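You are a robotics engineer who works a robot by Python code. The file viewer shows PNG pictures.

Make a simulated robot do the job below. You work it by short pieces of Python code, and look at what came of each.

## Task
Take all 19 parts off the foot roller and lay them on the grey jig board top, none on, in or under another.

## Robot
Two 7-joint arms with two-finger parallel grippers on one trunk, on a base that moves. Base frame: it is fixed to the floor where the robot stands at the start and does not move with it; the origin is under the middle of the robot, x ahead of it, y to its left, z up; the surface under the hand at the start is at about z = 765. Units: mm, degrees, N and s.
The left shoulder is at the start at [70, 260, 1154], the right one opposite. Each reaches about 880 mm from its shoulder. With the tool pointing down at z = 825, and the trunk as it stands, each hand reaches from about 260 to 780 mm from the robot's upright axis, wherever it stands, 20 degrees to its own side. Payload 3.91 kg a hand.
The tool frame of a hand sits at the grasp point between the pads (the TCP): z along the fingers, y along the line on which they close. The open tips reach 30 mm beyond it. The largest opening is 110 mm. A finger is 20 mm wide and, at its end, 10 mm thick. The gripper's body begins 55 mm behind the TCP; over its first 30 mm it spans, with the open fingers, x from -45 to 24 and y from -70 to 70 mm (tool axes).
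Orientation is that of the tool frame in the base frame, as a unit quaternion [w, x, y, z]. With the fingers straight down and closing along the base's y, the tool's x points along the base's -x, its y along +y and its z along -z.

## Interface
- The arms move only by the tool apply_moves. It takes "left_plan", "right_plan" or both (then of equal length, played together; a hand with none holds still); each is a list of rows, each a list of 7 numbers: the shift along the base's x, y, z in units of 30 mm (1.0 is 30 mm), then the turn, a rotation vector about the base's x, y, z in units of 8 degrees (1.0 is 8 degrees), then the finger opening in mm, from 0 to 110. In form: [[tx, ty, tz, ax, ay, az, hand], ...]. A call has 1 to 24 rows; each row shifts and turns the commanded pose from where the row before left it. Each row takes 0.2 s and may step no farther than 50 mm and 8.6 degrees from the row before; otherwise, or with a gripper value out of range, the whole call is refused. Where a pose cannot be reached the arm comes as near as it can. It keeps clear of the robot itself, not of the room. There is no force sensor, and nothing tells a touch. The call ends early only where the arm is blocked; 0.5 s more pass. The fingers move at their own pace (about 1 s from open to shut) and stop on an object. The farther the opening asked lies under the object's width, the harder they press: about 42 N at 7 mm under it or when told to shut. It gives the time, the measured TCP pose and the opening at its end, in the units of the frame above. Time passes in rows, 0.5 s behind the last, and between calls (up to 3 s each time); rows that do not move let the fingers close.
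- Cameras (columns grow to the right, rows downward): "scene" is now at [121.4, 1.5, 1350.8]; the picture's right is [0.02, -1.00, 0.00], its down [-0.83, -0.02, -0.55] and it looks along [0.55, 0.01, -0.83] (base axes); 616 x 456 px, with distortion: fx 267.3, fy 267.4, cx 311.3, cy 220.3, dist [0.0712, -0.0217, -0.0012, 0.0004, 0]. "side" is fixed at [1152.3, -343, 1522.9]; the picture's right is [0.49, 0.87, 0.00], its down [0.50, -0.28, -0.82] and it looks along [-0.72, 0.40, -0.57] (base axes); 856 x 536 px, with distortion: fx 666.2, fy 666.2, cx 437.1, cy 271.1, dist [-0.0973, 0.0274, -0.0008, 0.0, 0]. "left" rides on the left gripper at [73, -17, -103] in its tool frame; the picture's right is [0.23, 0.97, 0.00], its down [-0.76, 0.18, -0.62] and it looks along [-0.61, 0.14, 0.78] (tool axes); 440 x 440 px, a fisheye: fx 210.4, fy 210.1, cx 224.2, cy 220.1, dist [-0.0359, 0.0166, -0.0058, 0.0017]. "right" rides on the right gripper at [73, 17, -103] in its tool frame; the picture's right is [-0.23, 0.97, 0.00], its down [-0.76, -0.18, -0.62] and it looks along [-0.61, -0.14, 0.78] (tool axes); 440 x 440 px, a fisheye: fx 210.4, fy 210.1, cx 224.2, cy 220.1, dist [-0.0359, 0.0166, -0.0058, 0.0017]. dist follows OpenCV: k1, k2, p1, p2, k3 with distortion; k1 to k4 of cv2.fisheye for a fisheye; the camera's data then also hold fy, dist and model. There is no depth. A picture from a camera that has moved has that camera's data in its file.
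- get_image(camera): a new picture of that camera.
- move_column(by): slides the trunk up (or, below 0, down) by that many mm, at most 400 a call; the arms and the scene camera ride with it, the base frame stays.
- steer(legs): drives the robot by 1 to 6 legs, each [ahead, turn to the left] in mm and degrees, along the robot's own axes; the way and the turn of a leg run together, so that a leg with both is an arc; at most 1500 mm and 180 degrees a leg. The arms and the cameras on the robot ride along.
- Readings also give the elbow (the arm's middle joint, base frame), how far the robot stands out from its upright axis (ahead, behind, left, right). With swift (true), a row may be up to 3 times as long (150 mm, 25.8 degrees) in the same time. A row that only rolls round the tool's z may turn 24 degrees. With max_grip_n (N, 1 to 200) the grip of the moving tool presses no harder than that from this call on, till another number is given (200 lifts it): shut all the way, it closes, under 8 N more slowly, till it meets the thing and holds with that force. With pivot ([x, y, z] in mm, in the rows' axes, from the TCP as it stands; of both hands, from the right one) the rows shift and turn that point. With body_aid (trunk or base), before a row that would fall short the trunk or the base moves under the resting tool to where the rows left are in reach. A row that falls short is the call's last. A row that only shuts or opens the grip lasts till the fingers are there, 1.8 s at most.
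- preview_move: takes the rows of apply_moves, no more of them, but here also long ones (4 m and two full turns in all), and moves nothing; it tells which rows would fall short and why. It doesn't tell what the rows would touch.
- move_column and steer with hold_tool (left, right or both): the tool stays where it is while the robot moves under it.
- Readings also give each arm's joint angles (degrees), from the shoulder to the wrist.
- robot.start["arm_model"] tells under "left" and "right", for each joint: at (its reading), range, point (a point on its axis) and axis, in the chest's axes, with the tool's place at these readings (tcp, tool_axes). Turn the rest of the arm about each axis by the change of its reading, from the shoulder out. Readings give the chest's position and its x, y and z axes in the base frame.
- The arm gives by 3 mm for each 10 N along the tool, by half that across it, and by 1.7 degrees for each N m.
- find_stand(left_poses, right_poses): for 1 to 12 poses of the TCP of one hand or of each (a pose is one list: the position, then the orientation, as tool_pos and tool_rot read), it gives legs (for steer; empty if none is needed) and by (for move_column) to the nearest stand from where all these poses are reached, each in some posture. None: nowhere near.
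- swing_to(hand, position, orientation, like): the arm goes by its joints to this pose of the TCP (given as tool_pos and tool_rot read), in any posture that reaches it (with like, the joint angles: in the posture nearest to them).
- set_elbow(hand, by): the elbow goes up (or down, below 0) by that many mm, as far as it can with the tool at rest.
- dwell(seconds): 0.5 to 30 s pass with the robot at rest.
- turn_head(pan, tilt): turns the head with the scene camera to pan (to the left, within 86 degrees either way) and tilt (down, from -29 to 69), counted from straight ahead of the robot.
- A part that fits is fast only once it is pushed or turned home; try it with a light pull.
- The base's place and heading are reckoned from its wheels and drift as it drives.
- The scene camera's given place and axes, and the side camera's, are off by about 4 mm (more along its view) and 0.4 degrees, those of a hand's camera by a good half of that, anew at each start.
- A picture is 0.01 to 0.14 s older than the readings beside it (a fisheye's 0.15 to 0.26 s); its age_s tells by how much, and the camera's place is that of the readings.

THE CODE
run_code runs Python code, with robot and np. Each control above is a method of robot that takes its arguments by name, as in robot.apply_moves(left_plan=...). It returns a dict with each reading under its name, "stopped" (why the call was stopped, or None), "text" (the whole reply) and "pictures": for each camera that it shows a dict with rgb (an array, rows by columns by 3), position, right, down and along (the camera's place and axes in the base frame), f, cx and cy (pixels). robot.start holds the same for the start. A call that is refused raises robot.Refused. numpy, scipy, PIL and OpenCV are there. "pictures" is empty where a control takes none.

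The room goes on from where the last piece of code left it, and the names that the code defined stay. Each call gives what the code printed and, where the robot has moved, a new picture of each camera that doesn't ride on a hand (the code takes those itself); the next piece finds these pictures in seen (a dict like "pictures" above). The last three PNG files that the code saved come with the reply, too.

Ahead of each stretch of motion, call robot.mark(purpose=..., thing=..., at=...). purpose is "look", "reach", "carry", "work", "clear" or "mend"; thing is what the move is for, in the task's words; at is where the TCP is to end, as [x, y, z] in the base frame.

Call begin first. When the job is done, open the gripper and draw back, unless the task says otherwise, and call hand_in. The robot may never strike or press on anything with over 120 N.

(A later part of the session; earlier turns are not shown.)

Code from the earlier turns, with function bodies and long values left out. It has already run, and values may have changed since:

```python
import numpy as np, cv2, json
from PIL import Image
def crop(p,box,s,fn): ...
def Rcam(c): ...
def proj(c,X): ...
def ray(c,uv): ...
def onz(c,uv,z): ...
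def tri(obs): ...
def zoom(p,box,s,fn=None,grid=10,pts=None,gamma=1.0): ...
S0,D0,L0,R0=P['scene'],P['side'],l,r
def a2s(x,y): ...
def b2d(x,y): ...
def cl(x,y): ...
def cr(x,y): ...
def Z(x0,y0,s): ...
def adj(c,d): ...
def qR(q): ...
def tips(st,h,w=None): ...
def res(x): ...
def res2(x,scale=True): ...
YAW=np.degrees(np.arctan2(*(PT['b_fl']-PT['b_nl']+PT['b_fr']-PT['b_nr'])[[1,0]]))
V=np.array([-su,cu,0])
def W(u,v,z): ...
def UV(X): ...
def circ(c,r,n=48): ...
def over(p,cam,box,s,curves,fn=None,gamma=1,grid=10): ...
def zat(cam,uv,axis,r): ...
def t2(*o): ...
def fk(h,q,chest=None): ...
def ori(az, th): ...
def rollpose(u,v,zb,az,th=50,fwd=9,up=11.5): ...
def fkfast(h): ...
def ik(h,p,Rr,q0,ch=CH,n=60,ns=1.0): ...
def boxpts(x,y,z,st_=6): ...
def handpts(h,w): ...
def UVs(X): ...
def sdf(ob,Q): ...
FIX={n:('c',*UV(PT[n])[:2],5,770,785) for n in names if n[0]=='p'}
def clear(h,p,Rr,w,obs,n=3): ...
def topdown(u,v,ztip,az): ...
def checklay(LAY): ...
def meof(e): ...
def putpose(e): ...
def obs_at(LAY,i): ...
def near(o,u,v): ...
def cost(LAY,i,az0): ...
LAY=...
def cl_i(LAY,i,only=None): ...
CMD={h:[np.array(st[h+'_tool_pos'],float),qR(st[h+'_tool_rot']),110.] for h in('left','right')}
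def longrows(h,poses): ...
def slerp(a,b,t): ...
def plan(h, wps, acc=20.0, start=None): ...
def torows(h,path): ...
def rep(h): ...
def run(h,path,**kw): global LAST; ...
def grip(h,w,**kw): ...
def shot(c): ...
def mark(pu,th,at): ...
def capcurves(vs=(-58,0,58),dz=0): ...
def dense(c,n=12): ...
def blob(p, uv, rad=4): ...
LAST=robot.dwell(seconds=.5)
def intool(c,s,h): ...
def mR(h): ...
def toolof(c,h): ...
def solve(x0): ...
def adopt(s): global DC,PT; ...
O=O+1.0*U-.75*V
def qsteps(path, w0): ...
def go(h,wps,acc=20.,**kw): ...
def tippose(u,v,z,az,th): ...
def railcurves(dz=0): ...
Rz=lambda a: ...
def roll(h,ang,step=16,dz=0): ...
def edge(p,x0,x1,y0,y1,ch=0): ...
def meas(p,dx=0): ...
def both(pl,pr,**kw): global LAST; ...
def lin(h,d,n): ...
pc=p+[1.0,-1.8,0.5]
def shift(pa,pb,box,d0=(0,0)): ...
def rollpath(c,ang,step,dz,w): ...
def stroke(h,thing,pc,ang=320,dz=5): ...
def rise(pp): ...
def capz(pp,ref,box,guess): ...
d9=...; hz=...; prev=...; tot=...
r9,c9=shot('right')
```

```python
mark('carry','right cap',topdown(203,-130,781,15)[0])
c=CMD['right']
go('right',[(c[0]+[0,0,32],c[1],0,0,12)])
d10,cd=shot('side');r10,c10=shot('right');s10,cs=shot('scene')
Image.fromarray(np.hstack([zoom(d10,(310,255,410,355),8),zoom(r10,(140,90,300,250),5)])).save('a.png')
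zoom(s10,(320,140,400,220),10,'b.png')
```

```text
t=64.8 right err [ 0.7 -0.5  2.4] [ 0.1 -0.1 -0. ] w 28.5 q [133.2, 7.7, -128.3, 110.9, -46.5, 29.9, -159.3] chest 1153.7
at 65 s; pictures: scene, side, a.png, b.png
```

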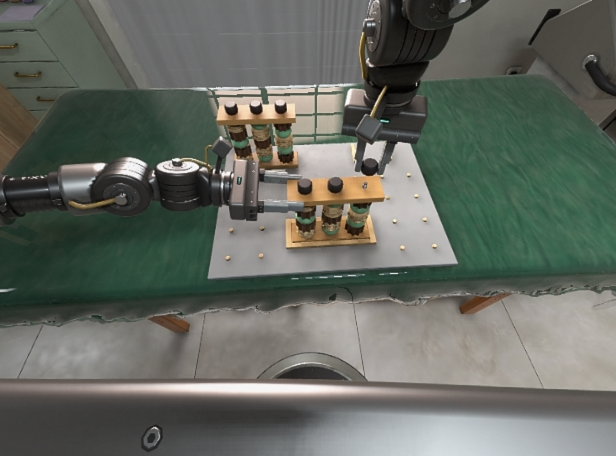

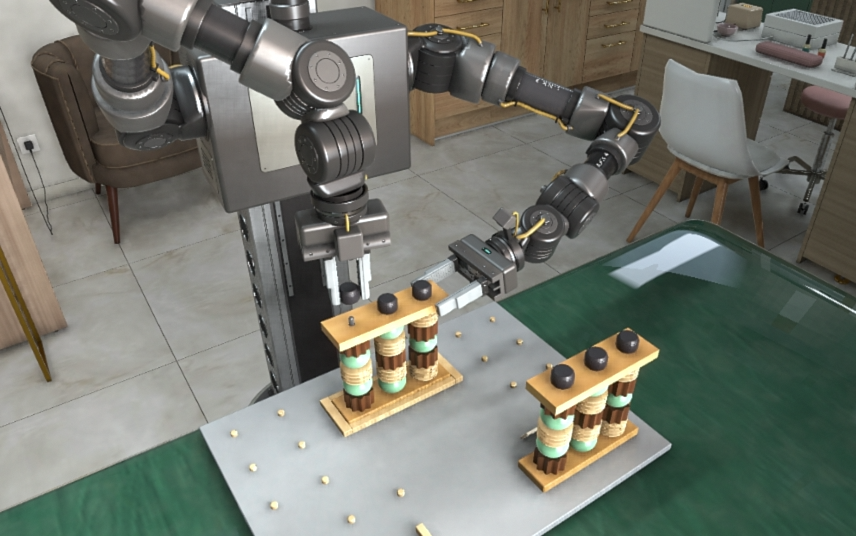

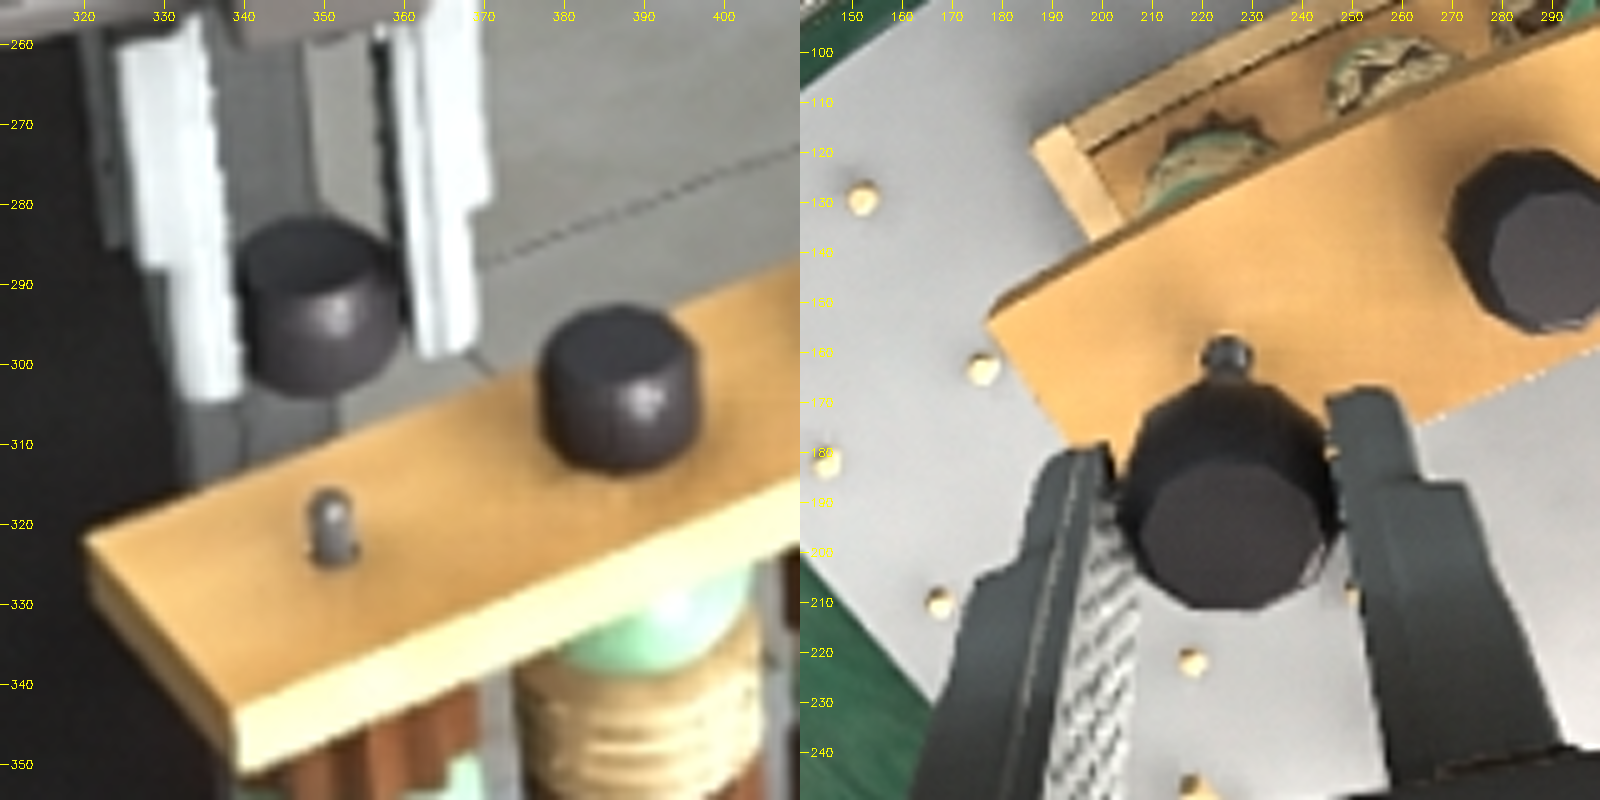

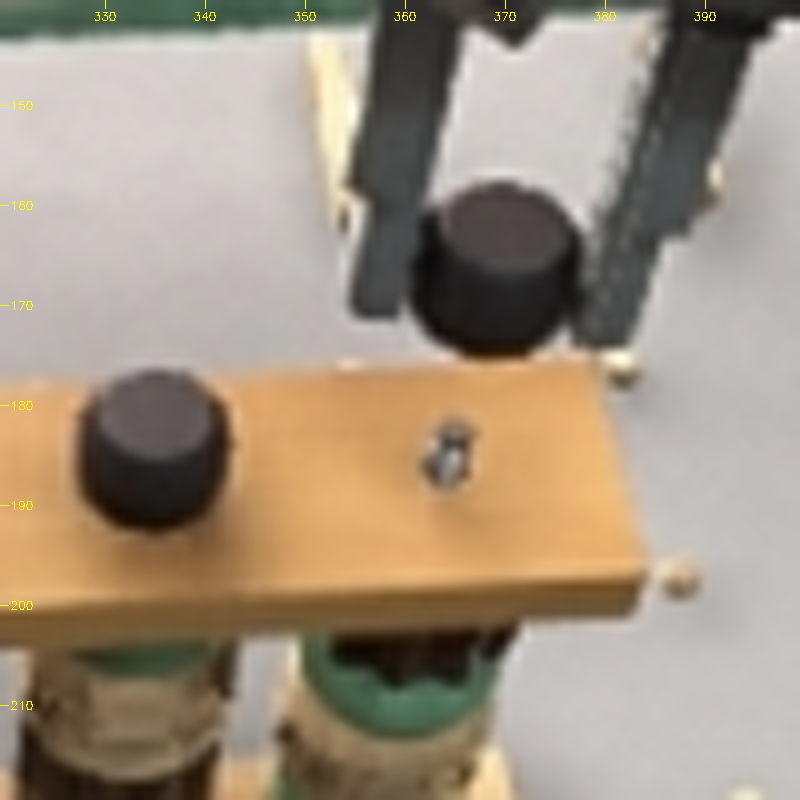

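```python
O=O+np.array([1.0,-1.6,0])
ST={'R':5,'M':5,'L':5};CAPS={'M':0,'L':58};RAILON=True;PLACED={}
VS={'R':-58,'M':0,'L':58};RH=27.5;ZB=791.
def world(skip=()):
    o={k:v for k,v in FIX.items() if not k.startswith('rod')}
    o['board']=('b',(-98,-280,700),(322,280,777))
    for k,v in VS.items():
        o['rod'+k]=('c',0,v,4,791,956)
        if ST[k]: o['st'+k]=('c',0,v,23,791,ZB+RH*ST[k])
    for k,v in CAPS.items(): o['cap'+k]=('c',0,v,15,943,963.5)
    if RAILON: o['toprail']=('b',(-28.5,-92.5,929),(28.5,92.5,943))
    o.update(PLACED)
    return {k:v for k,v in o.items() if k not in skip}
def check(h,path,held=None,w=None,skip=(),skiph=(),lim=12):
    obs=world(skip);worst={};prev=CMD[h];full=[]
    for x in path:
        full+=[((prev[0]+x[0])/2,slerp(prev[1],x[1],.5),x[2]),x];prev=x
    for i,(P_,R_,ww) in enumerate(full):
        Q=UVs(P_+R_.apply(handpts(h,w or ww)))
        H=None if held is None else UVs(P_+R_.apply(held))
        for k,o in obs.items():
            d=sdf(o,Q).min()
            if d<worst.get(k,(lim,))[0]: worst[k]=(round(float(d),1),i//2)
            if H is not None and k not in skiph:
                d=sdf(o,H).min()
                if d<worst.get('held-'+k,(lim,))[0]: worst['held-'+k]=(round(float(d),1),i//2)
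    print('rows',len(path),'near',worst);return worst
def capcarry(i,dzb):
    e=LAY[i];c=CMD['right'];pt=W(e[2],e[3],776.9+dzb-.4);Rt=ori(e[4],0)
    a0=np.degrees((Rt*c[1].inv()).as_rotvec()[2]);print('turn',a0)
    w1=W(e[2]-45,e[3]*.85+UV(c[0])[1]*.15,c[0][2]-10)
    return plan('right',[(w1,slerp(c[1],Rt,.6),0,70,44),(pt+[0,0,35],Rt,0,25,44),(pt,Rt,0,0,12)])
path=capcarry(0,32.7)
held=np.vstack([circ([0,0,z],14.5,12) for z in(13,33)])
check('right',path,held,w=28.5);print(robot.preview_move(right_plan=torows('right',path)[:24])['text'])
```

```text
turn -150.0
rows 22 near {'held-board': (-0.8, 21), 'board': (2.2, 21)}
every row is in reach
at 65 s; pictures: scene, side
```

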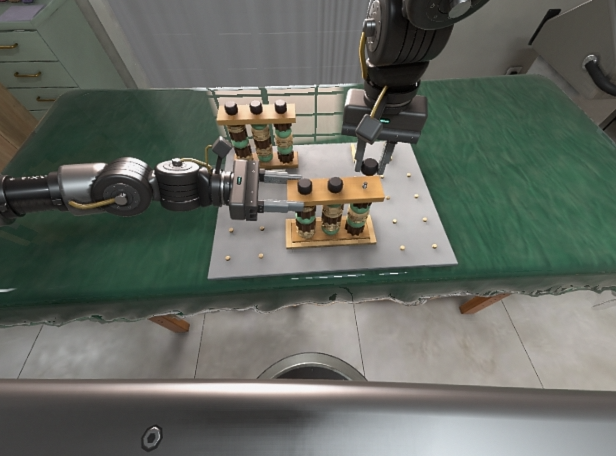

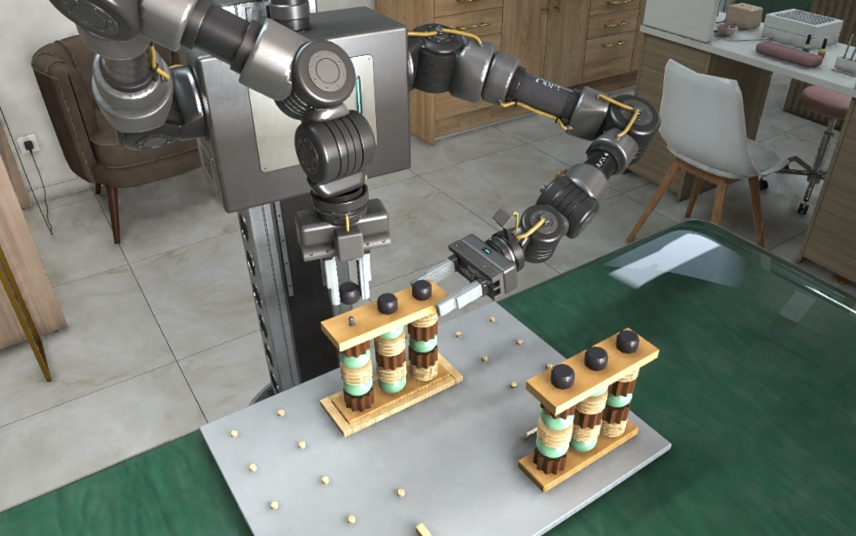

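```python
mark('carry','right cap',path[-1][0])
run('right',path);rep('left')
r11,c11=shot('right');s11,cs=shot('scene')
e=LAY[0]
Image.fromarray(np.hstack([over(r11,c11,(140,90,300,250),5,[circ(W(e[2],e[3],797),11),circ(W(e[2],e[3],779),14.5)]),over(s11,cs,(330,130,410,210),10,[circ(W(e[2],e[3],797),11)])])).save('a.png')
```

```text
t=69.6 right err [0.2 0.  3.1] [ 0.  -0.2  0.1] w 28.5 q [90.1, -4.2, -130.3, 33.8, -64.6, 32.5, -64.1] chest 1153.7 
t=69.6 left err [-0.2  1.6  1.3] [-0.3 -0.2  0.4] w 55.5 q [69.2, 47.8, -95.9, 117.6, -2.9, 11.8, -115.4] chest 1153.7
at 70 s; pictures: scene, side, a.png
```

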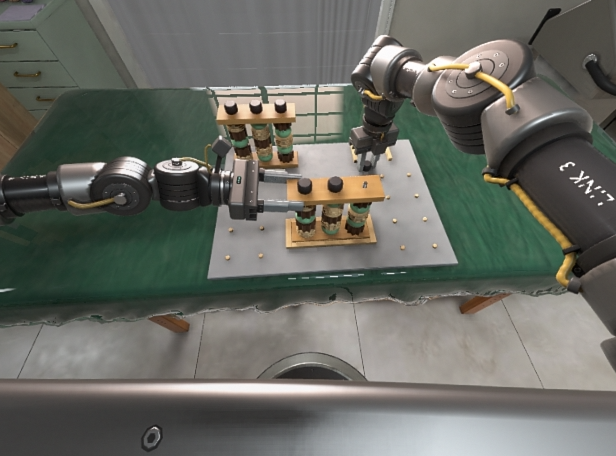

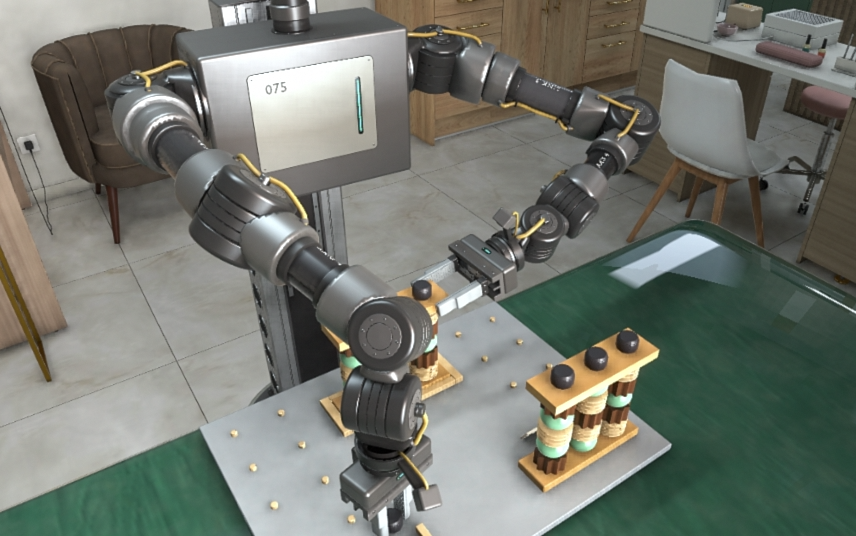

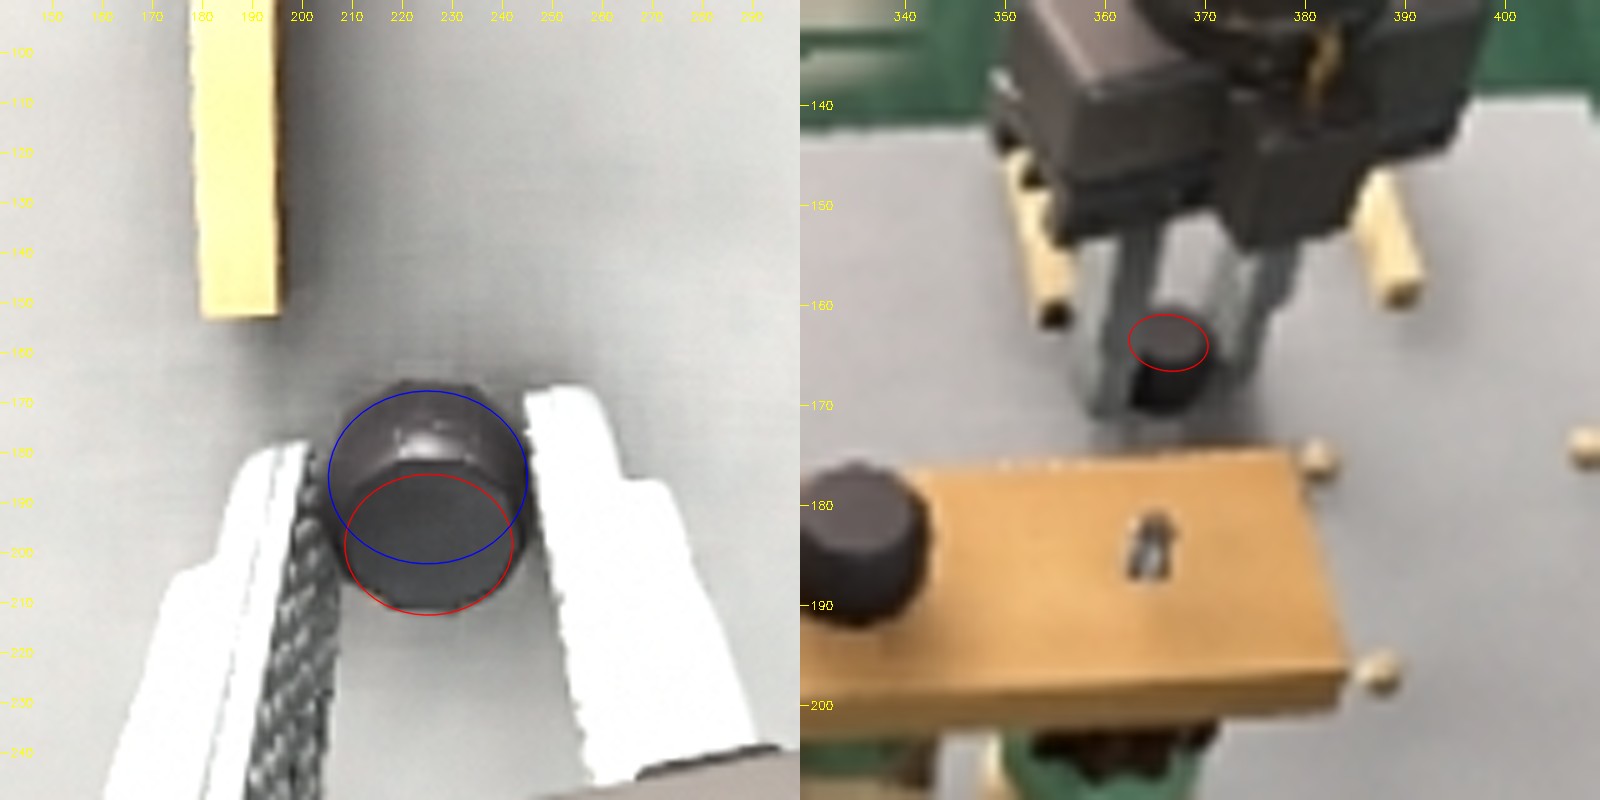

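```python
def tocap(v,az=-160):
    c=CMD['right'];pt=W(0,v-.3,976.5);Rt=ori(az,0);uv=UV(c[0])
    return pt,plan('right',[(c[0]+[0,0,45],c[1],40,25,25),(W(uv[0]-50,uv[1]*.85+v*.15,1010),slerp(c[1],Rt,.42),40,70,44),(pt+[0,0,48],slerp(c[1],Rt,.92),40,28,44),(pt,Rt,40,0,20)])
mark('clear','right cap',CMD['right'][0]+[0,0,45])
grip('right',40);PLACED['cap0']=meof(LAY[0])
pc,path=tocap(0)
check('right',path);print(robot.preview_move(right_plan=longrows('right',[x[:2] for x in path[1::2]+[path[-1]]]))['text'])
for x in path: print(UV(x[0]).round(0),end=' ')
```

```text
t=70.4 right err [0.7 0.4 2.6] [-0.1 -0.2  0.1] w 39.9 q [90.0, -4.2, -130.3, 33.8, -64.6, 32.4, -64.1] chest 1153.7 
rows 27 near {'pRx': (11.6, 0), 'board': (8.3, 0), 'cap0': (6.6, 0), 'capM': (5.8, 25), 'capL': (11.2, 26), 'toprail': (3.5, 26)}
every row is in reach
[ 204. -124.  821.] [ 203. -124.  848.] [ 199. -122.  871.] [ 193. -120.  887.] [ 188. -118.  904.] [ 183. -116.  920.] [ 178. -114.  937.] [ 172. -112.  953.] [ 166. -109.  967.] [ 158. -105.  979.] [ 150. -100.  990.] [140. -95. 999.] [ 130.  -88. 1005.] [ 118.  -81. 1011.] [ 106.  -73. 1014.] [  93.  -63. 1016.] [  79.  -54. 1017.] [  65.  -45. 1018.] [  52.  -36. 1020.] [  38.  -26. 1021.] [  25.  -17. 1022.] [  13.   -9. 1021.] [   5.   -4. 1016.] [ 1.000e+00 -1.000e+00  1.007e+03] [  0.  -0. 996.] [  0.  -0. 984.] [  0.  -0. 976.]
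at 70 s; pictures: scene, side
```

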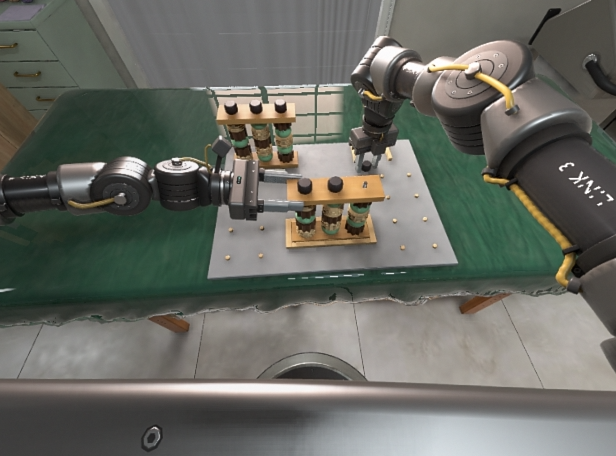

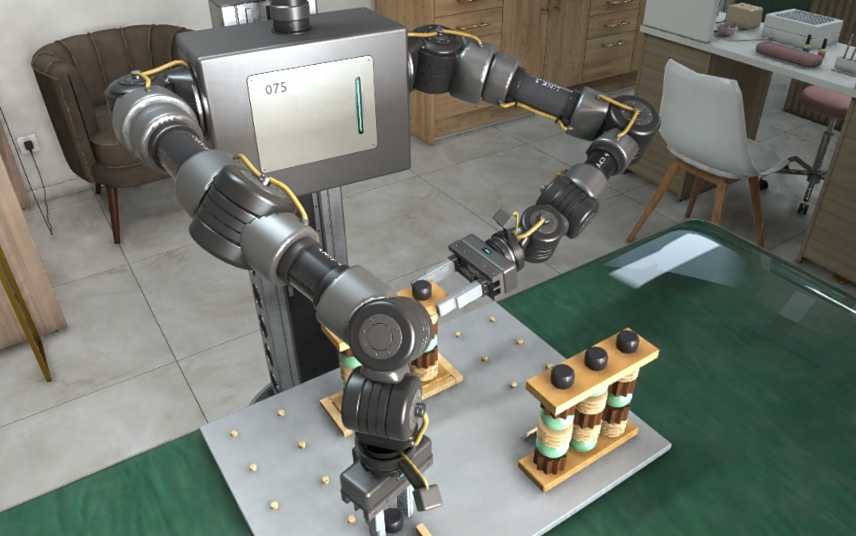

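```python
mark('reach','middle cap',pc)
run('right',path[:24])
r12,c12=shot('right')
over(r12,c12,(100,90,360,260),5,capcurves((0,58))+railcurves()[:1]+[circ(W(0,-58,943),4)],'a.png')
print(UV(toolof(r12,'right')[0])-UV(CMD['right'][0]))
```

```text
t=75.9 right err [-0.5  2.   3.9] [-0.3 -0.2 -0.3] w 39.9 q [118.6, 5.4, -105.9, 103.4, -70.8, 24.6, 154.1] chest 1154.5 
[0.83729559 0.64757765 3.77034031]
at 76 s; pictures: scene, side, a.png
```

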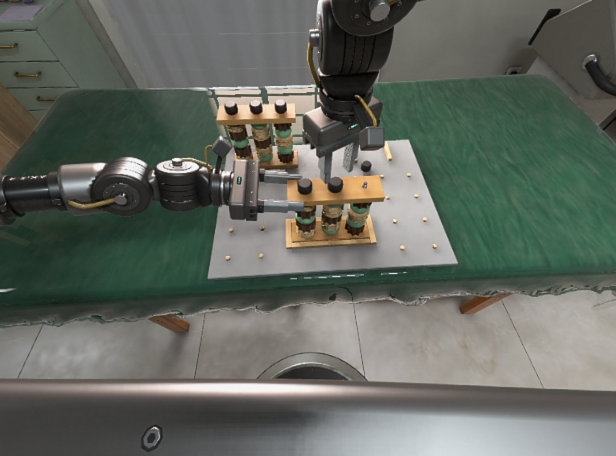

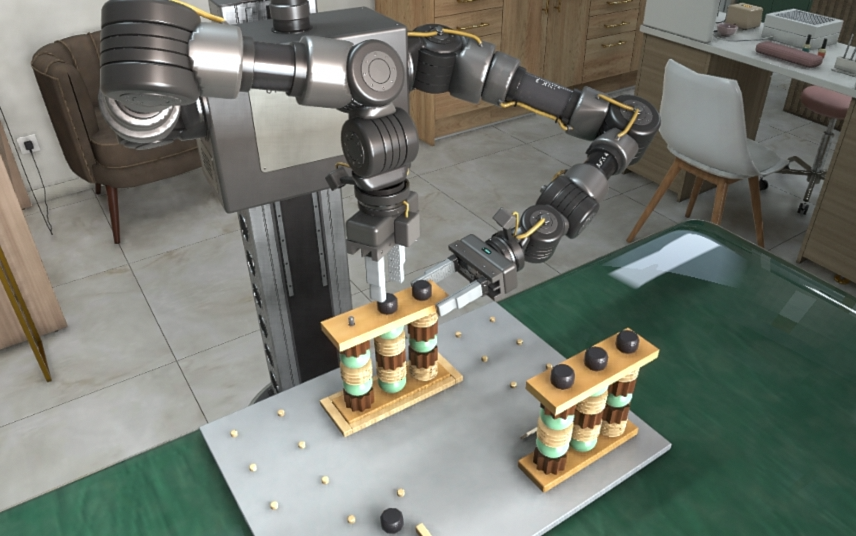

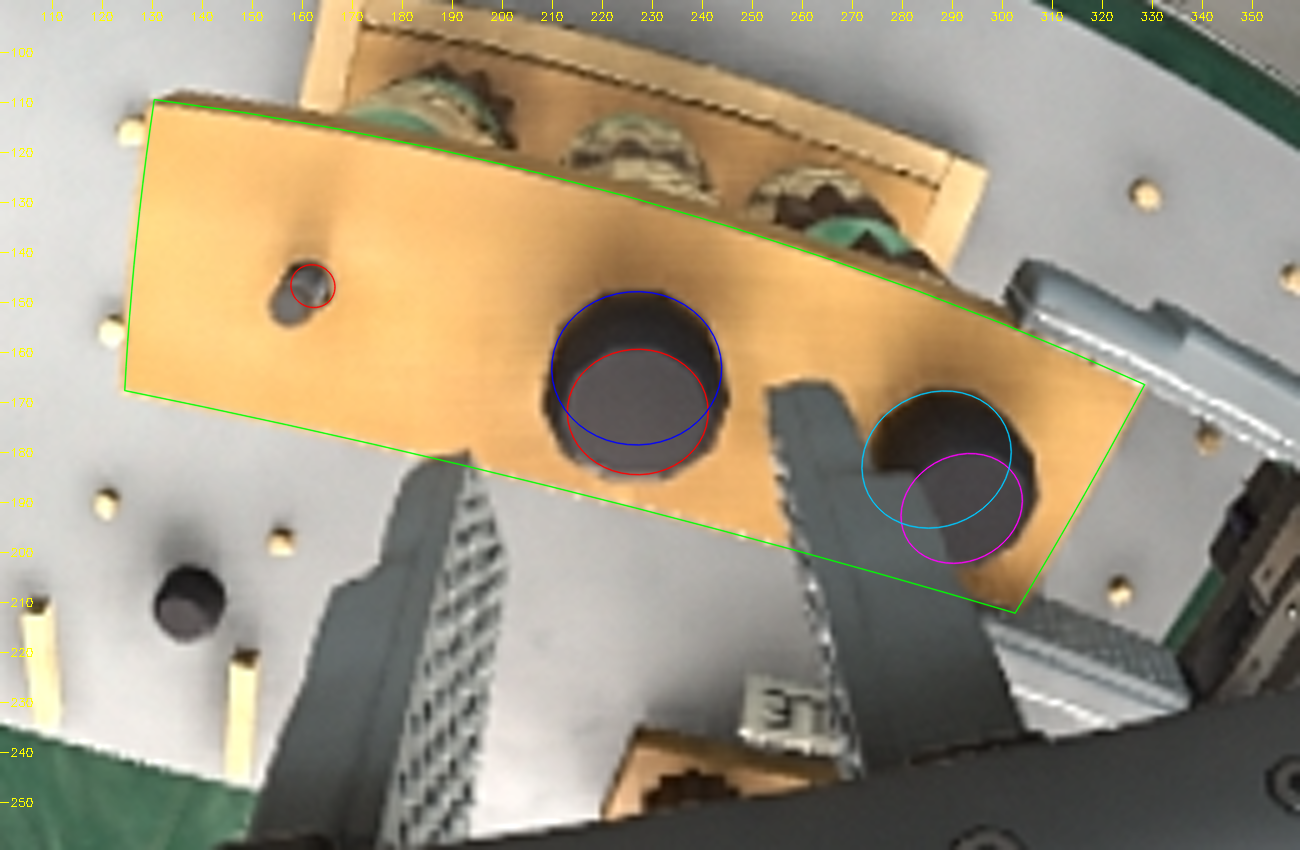

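```python
CMD['right'][0]=CMD['right'][0]+[.3,.9,3.3]
Rt=ori(-160,0);pc=W(0,0,976.5)
run('right',plan('right',[(pc,Rt,40,0,18)]))
def unscrew(h,thing,pc,ang,dz):
    c=CMD[h];mark('work',thing,pc+[0,0,dz]);run(h,[(c[0],c[1],0)]+rollpath(c,ang,23.6,dz,0))
def rewind(h,thing,pc,ang):
    c=CMD[h];mark('reach',thing,pc);run(h,[(c[0],c[1],40)]+rollpath(c,-ang,23.6,pc[2]-c[0][2],40))
ref,_=shot('side')
unscrew('right','middle cap',pc,330,1.5)
d,_=shot('side');print(capz(d,d9,(384,296,393,317),1))
rewind('right','middle cap',pc+[0,0,1.1],330)
unscrew('right','middle cap',pc+[0,0,1.1],330,1.5)
d,_=shot('side');print(capz(d,d9,(384,296,393,317),2))
r,c_=shot('right')
Image.fromarray(np.hstack([zoom(d,(310,270,480,440),5),zoom(r,(140,90,310,260),5)])).save('a.png')
```

```text
t=77.0 right err [ 0.3  0.1 -0.3] [ 0.1 -0.1  0. ] w 39.9 q [114.5, 5.4, -107.1, 104.7, -69.4, 19.9, 164.5] chest 1154.2 
t=80.7 right err [ 0.9 -0.7 -1.5] [ 0.1 -0.1  0.2] w 27.7 q [129.4, -1.6, -129.6, 107.4, -40.7, 26.8, -157.9] chest 1152.8 
0.7922659374023586
t=84.4 right err [ 0.4 -1.1 -1.2] [-0.1 -0.  -0.3] w 39.8 q [114.6, 5.4, -106.6, 104.4, -70.2, 20.3, 164.7] chest 1152.3 
t=88.3 right err [-1.2  1.   0.1] [ 0.1 -0.   0.2] w 28.2 q [130.8, -2.6, -131.7, 107.6, -37.7, 27.6, -156.9] chest 1154.7 
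1.7368892527462987
at 88 s; pictures: scene, side, a.png
```

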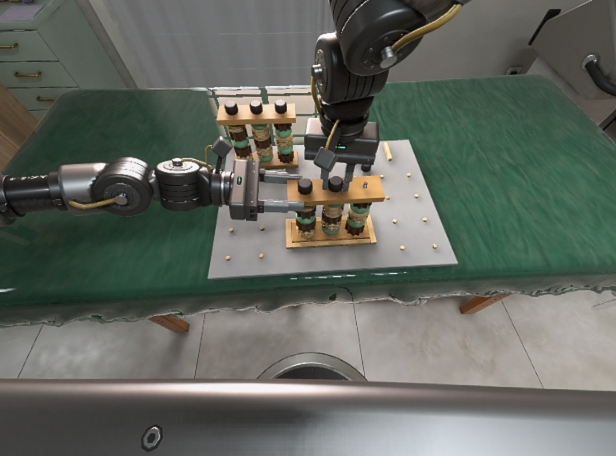

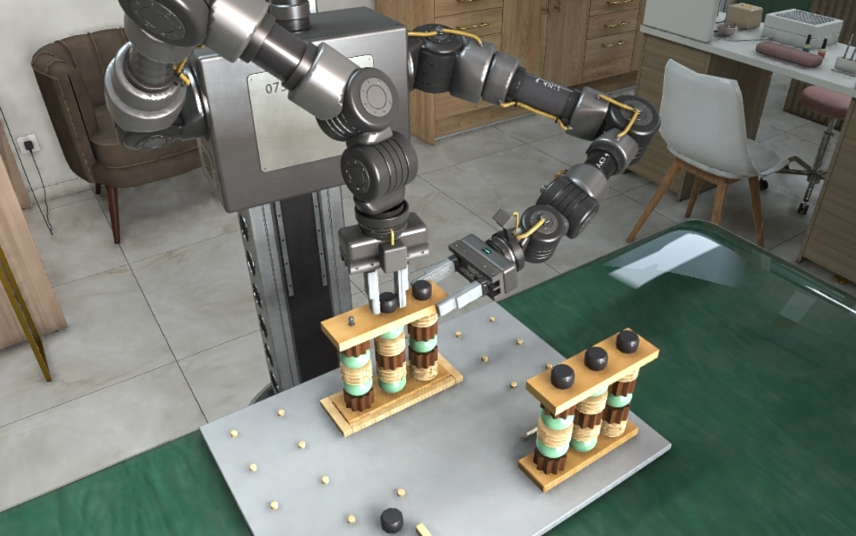

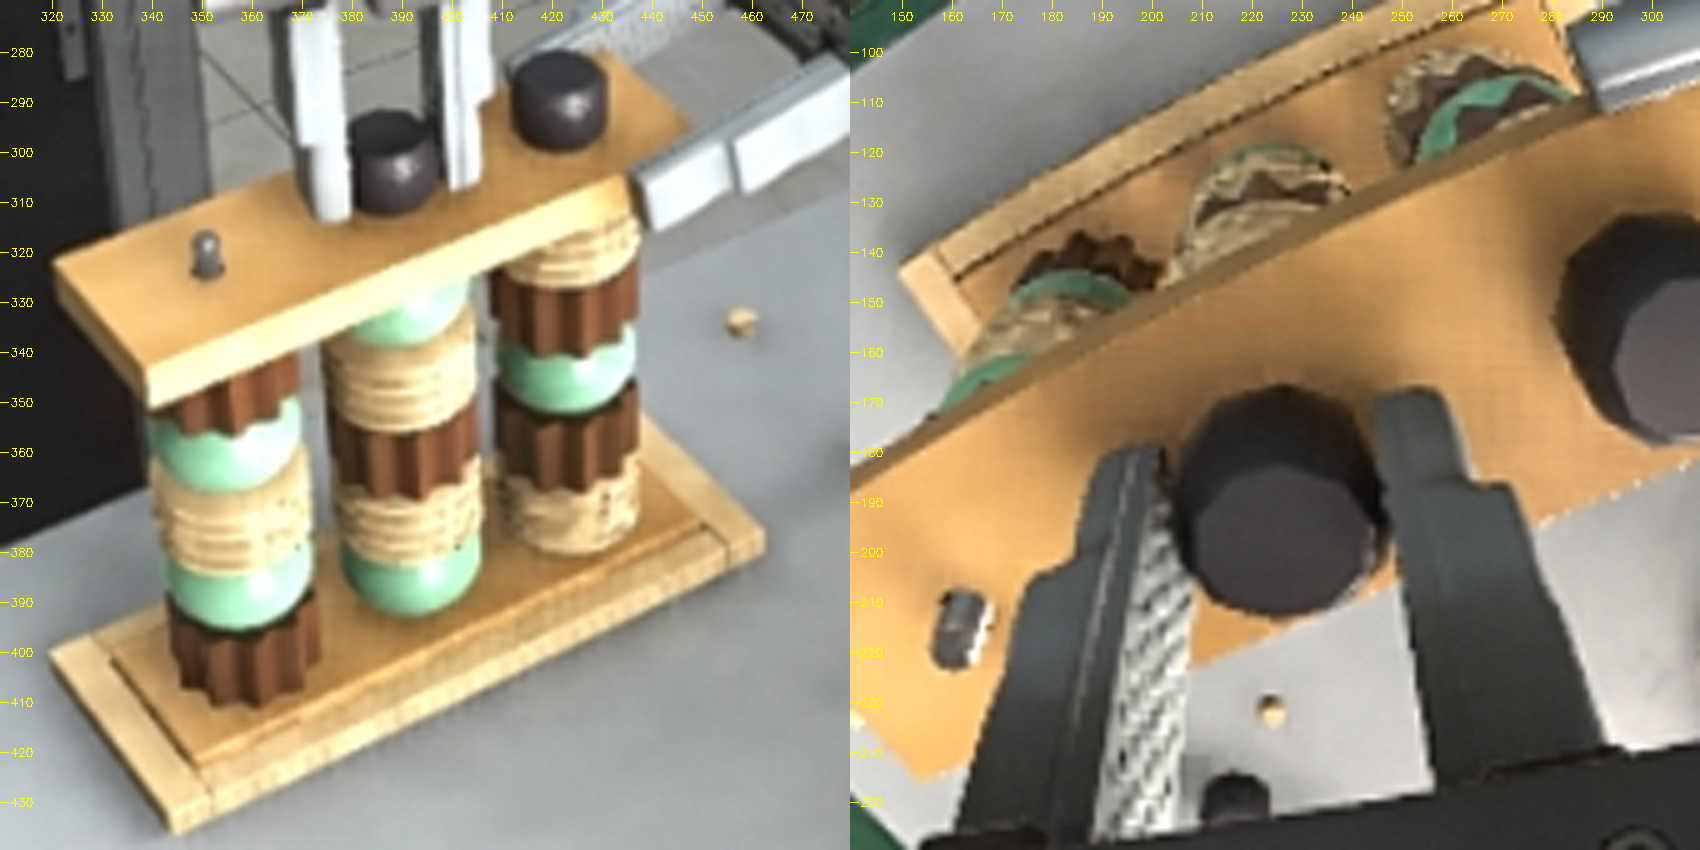

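```python
def finish(thing,pc,x0,y0,hz,prev,k0,angs):
    # more strokes until the cap follows the light pull
    last=330
    for k,ang in enumerate(angs,k0):
        pk=pc+[0,0,hz];hg=hz
        rewind('right',thing,pk,last);unscrew('right',thing,pk,ang,4.5);last=ang
        d,_=shot('side');y=int(y0-hz/1.72)
        dzc=capz(d,prev,(x0,y,x0+9,y+21),2);hz+=dzc;prev=d
        print(k,'rose',round(dzc,2),'total',round(hz,1))
        if dzc>2.4: break
    return hz,hg,d
hz,hg,d=finish('middle cap',pc,383,296,1.9,d,3,(330,330,175))
r,c_=shot('right')
Image.fromarray(np.hstack([zoom(d,(310,270,480,440),5),zoom(r,(140,90,310,260),5)])).save('a.png')
```

```text
t=92.0 right err [ 0.3 -0.6 -1. ] [-0.3 -0.1 -0.2] w 39.7 q [113.8, 5.4, -105.8, 104.3, -71.4, 19.7, 164.4] chest 1155.1 
t=95.7 right err [-1.  -0.2 -3.7] [ 0.2 -0.   0.3] w 28.7 q [130.2, -2.0, -130.3, 107.6, -39.7, 27.4, -157.5] chest 1153.8 
3 rose 1.1 total 3.0
t=99.4 right err [-0.1 -0.4 -0.8] [-0.1 -0.  -0.3] w 40.5 q [113.4, 5.8, -104.4, 104.3, -72.6, 19.6, 164.3] chest 1152.9 
t=103.3 right err [ 0.1 -0.4 -3.6] [0.  0.1 0.5] w 28.9 q [131.2, -2.8, -131.7, 107.5, -37.7, 28.1, -157.1] chest 1153.2 
4 rose 1.07 total 4.1
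t=107.2 right err [ 0.6 -0.9  0.3] [-0.3  0.2 -0.3] w 39.8 q [114.5, 5.5, -105.6, 104.3, -71.4, 20.4, 164.5] chest 1153.4 
t=109.9 right err [-1.3  0.2  1.5] [0.1 0.  0.1] w 29.0 q [126.0, 1.4, -122.3, 106.7, -50.3, 26.3, -5.4] chest 1152.2 
5 rose 4.18 total 8.2
at 110 s; pictures: scene, side, a.png
```

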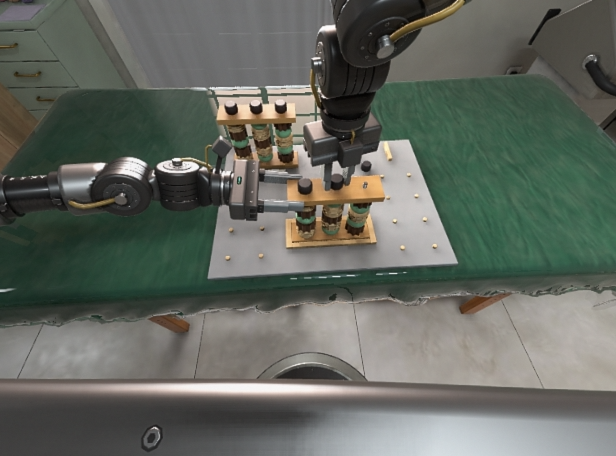

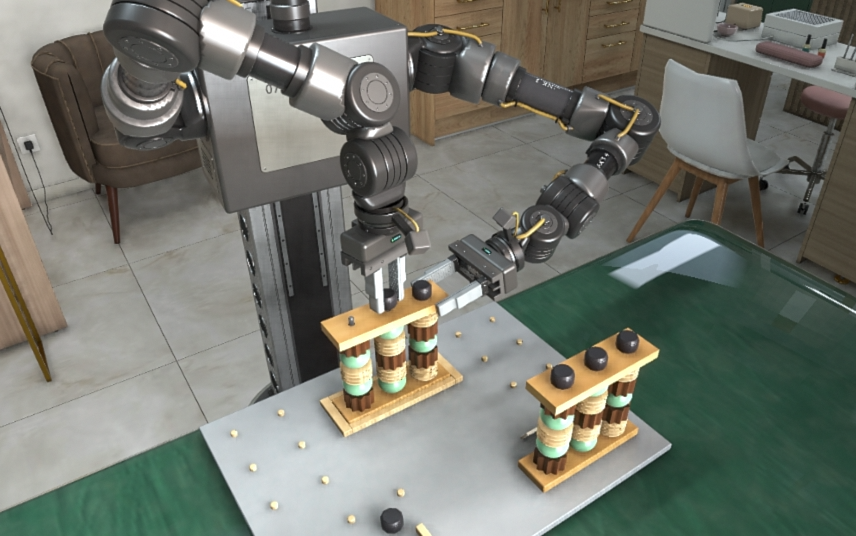

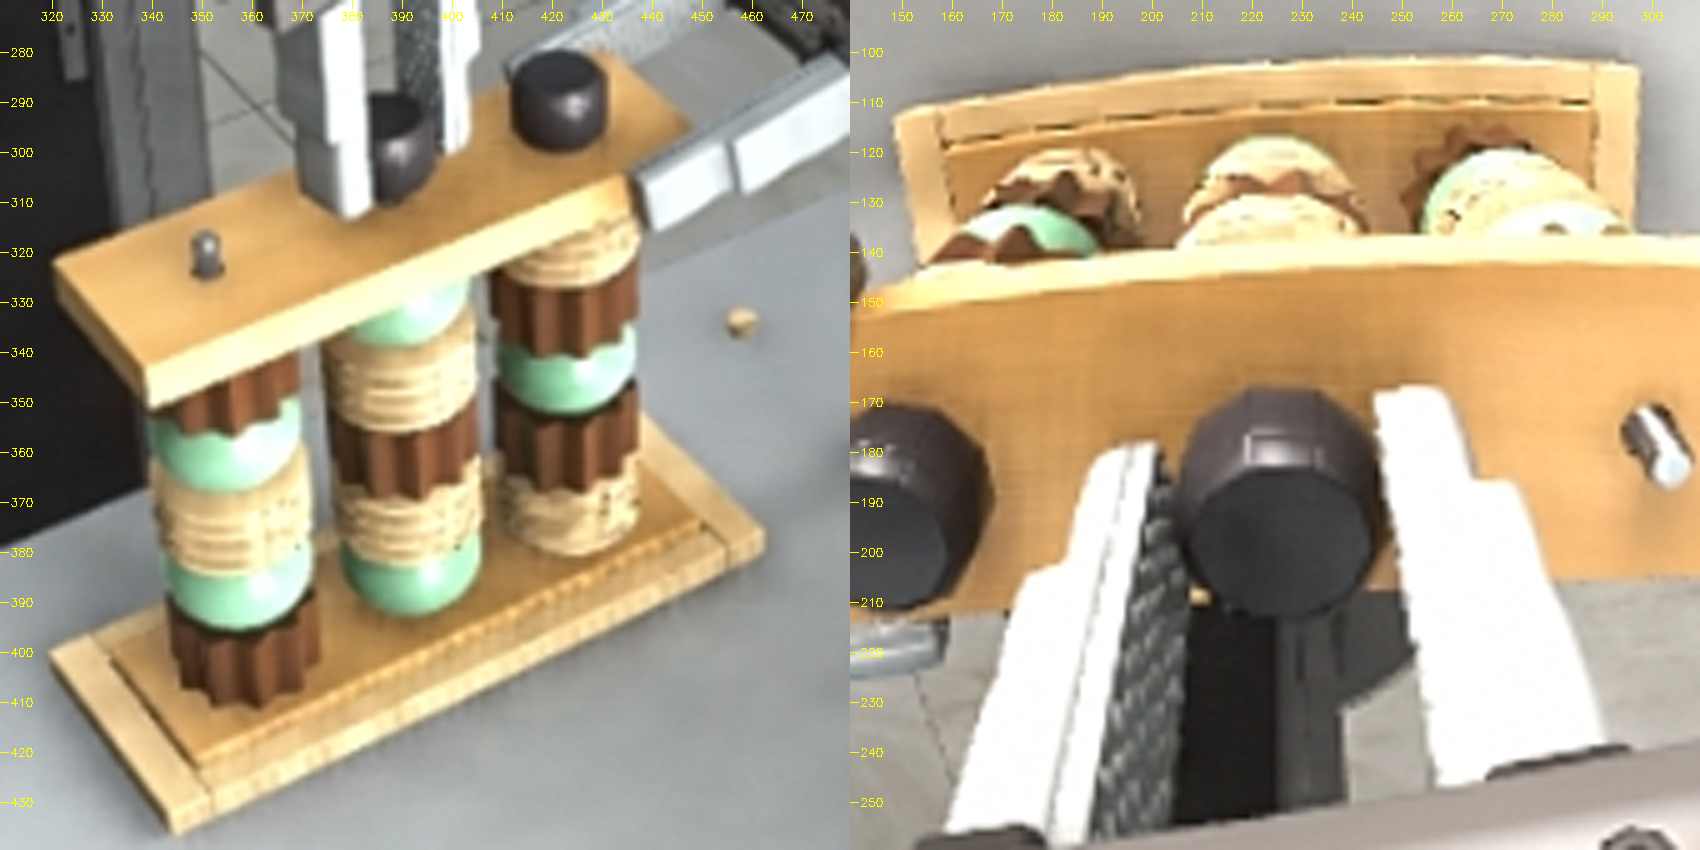

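```python
def capcarry(i,dzb):
    e=LAY[i];c=CMD['right'];pt=W(e[2],e[3],776.9+dzb-.5);Rt=ori(e[4],0);uv=UV(c[0])
    w1=W(e[2]-50,e[3]*.8+uv[1]*.2,1005)
    return plan('right',[(W(uv[0],uv[1],1030),c[1],0,25,16),(w1,slerp(c[1],Rt,.6),0,80,44),(pt+[0,0,35],Rt,0,25,44),(pt,Rt,0,0,12)])
del CAPS['M']
path=capcarry(1,33.2)
wv=check('right',path,held,w=28.5,skiph=('rodM',))
txt=robot.preview_move(right_plan=torows('right',path)[:24])['text'];print(txt)
assert txt.startswith('every') and all(v[0]>4 for k,v in wv.items() if 'board' not in k)
mark('carry','middle cap',path[-1][0])
run('right',path)
r,c_=shot('right');print(UV(toolof(r,'right')[0])-UV(CMD['right'][0]))
mark('clear','middle cap',CMD['right'][0]+[0,0,45])
grip('right',40);PLACED['cap1']=meof(LAY[1])
e=LAY[1];over(r,c_,(120,90,330,260),5,[circ(W(e[2],e[3],797),11),circ(W(e[2],e[3],779),14.5)],'a.png')
```

```text
rows 14 near {'board': (2.6, 13), 'held-board': (-0.4, 13), 'pRi4': (11.4, 13)}
every row is in reach
t=113.2 right err [-0.6 -0.5  2.6] [ 0.1  0.  -0.1] w 29.0 q [91.1, 2.8, -131.3, 38.6, -62.2, 31.9, -66.0] chest 1155.1 
[ 0.44770275 -1.05442743  0.39504461]
t=114.0 right err [-0.7 -0.2 -0.5] [ 0.   0.  -0.1] w 39.7 q [91.0, 2.9, -131.1, 38.9, -62.1, 31.5, -65.8] chest 1154.9
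at 114 s; pictures: scene, side, a.png
```

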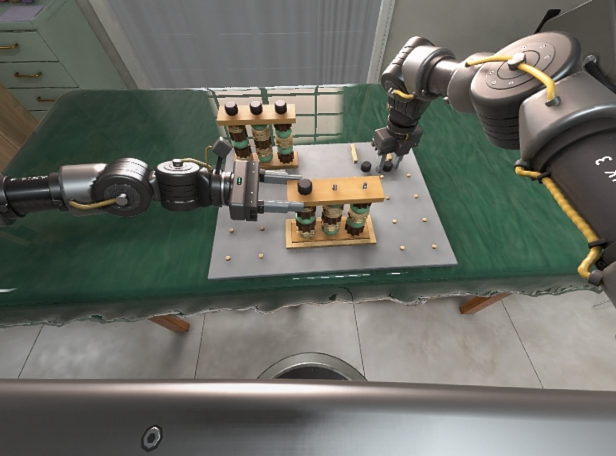

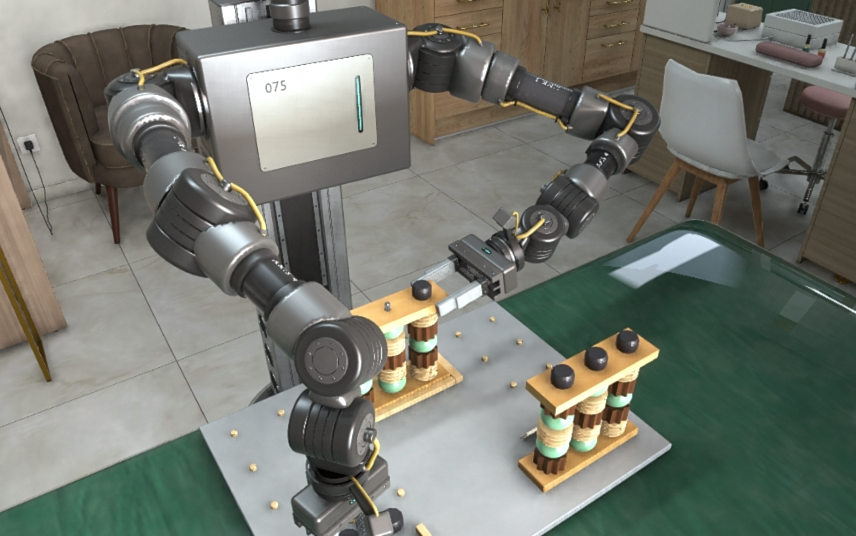

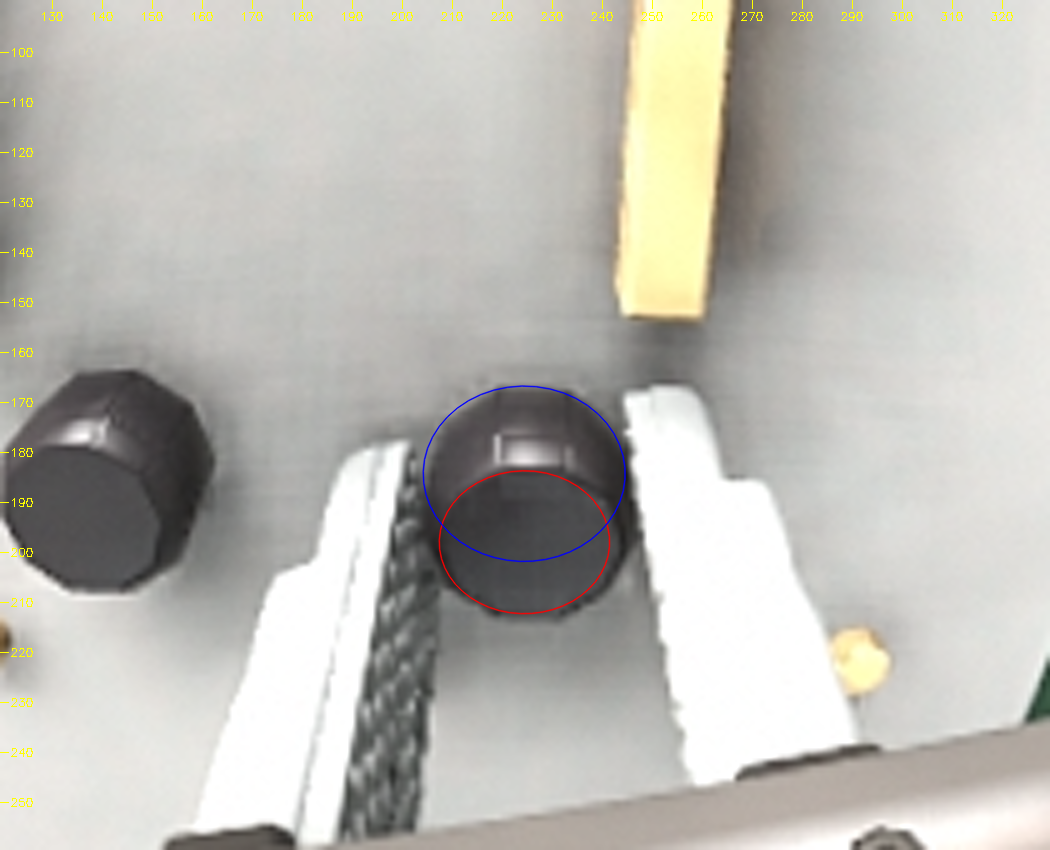

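```python
def back(az): a=np.radians(az+YAW);return -np.array([np.cos(a),np.sin(a),0])
pL,RL=rollpose(0,58,901,-60);pw=pL+115*back(-60)+[0,0,12]
mark('clear','top rail',pw)
grip('left',70)
c=CMD['left']
path=qsteps(plan('left',[(c[0]+58*V+[0,0,8],c[1],70,25,25),(pw,RL,58,0,40)]),70)
check('left',path);print(robot.preview_move(left_plan=torows('left',path))['text'])
run('left',path)
pc,path=tocap(58)
wv=check('right',path);txt=robot.preview_move(right_plan=longrows('right',[x[:2] for x in path[1::2]+[path[-1]]]))['text'];print(txt)
assert txt.startswith('every')
mark('reach','left cap',pc)
run('right',path[:24])
r12,c12=shot('right')
over(r12,c12,(100,90,360,260),5,capcurves((58,))+railcurves()[:1]+[circ(W(0,0,943),4)],'a.png')
print(UV(toolof(r12,'right')[0])-UV(CMD['right'][0]),UV(CMD['right'][0]))
```

```text
t=114.7 left err [-1.7  0.8 -0.3] [ 0.1 -0.1  0.3] w 70.4 q [68.9, 47.6, -96.1, 117.4, -2.9, 11.7, -115.8] chest 1154.0 
rows 10 near {'toprail': (6.2, 0)}
left hand would fall short: row 8, 9, 10 (row 8: joint 4 at its end (1 is at the shoulder); short by 4.0 mm and 2.0 degrees; the last pose is in reach with the trunk moved by 100.0 mm; with body_aid the robot looks for a place from which the rows are in reach)
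t=116.9 left err [14.5 -3.3  0.4] [-6.3 -2.4 -6.8] w 57.7 q [89.1, 56.3, -108.4, 144.0, -18.7, -27.8, -89.7] chest 1150.6 
rows 26 near {'pRi4': (11.4, 0), 's2': (11.6, 0), 'board': (9.1, 0), 'cap1': (6.6, 0), 'capL': (5.8, 24), 'toprail': (3.5, 25)}
every row is in reach
t=122.3 right err [ 1.7 -1.4 -0. ] [-0.   0.1  0.3] w 39.8 q [116.4, -2.7, -104.7, 96.5, -71.1, 24.5, 159.1] chest 1153.5 
[ 1.53999941 -2.10090747  0.29759267] [7.36727016e-03 5.76901505e+01 9.96905855e+02]
at 122 s; pictures: scene, side, a.png
```

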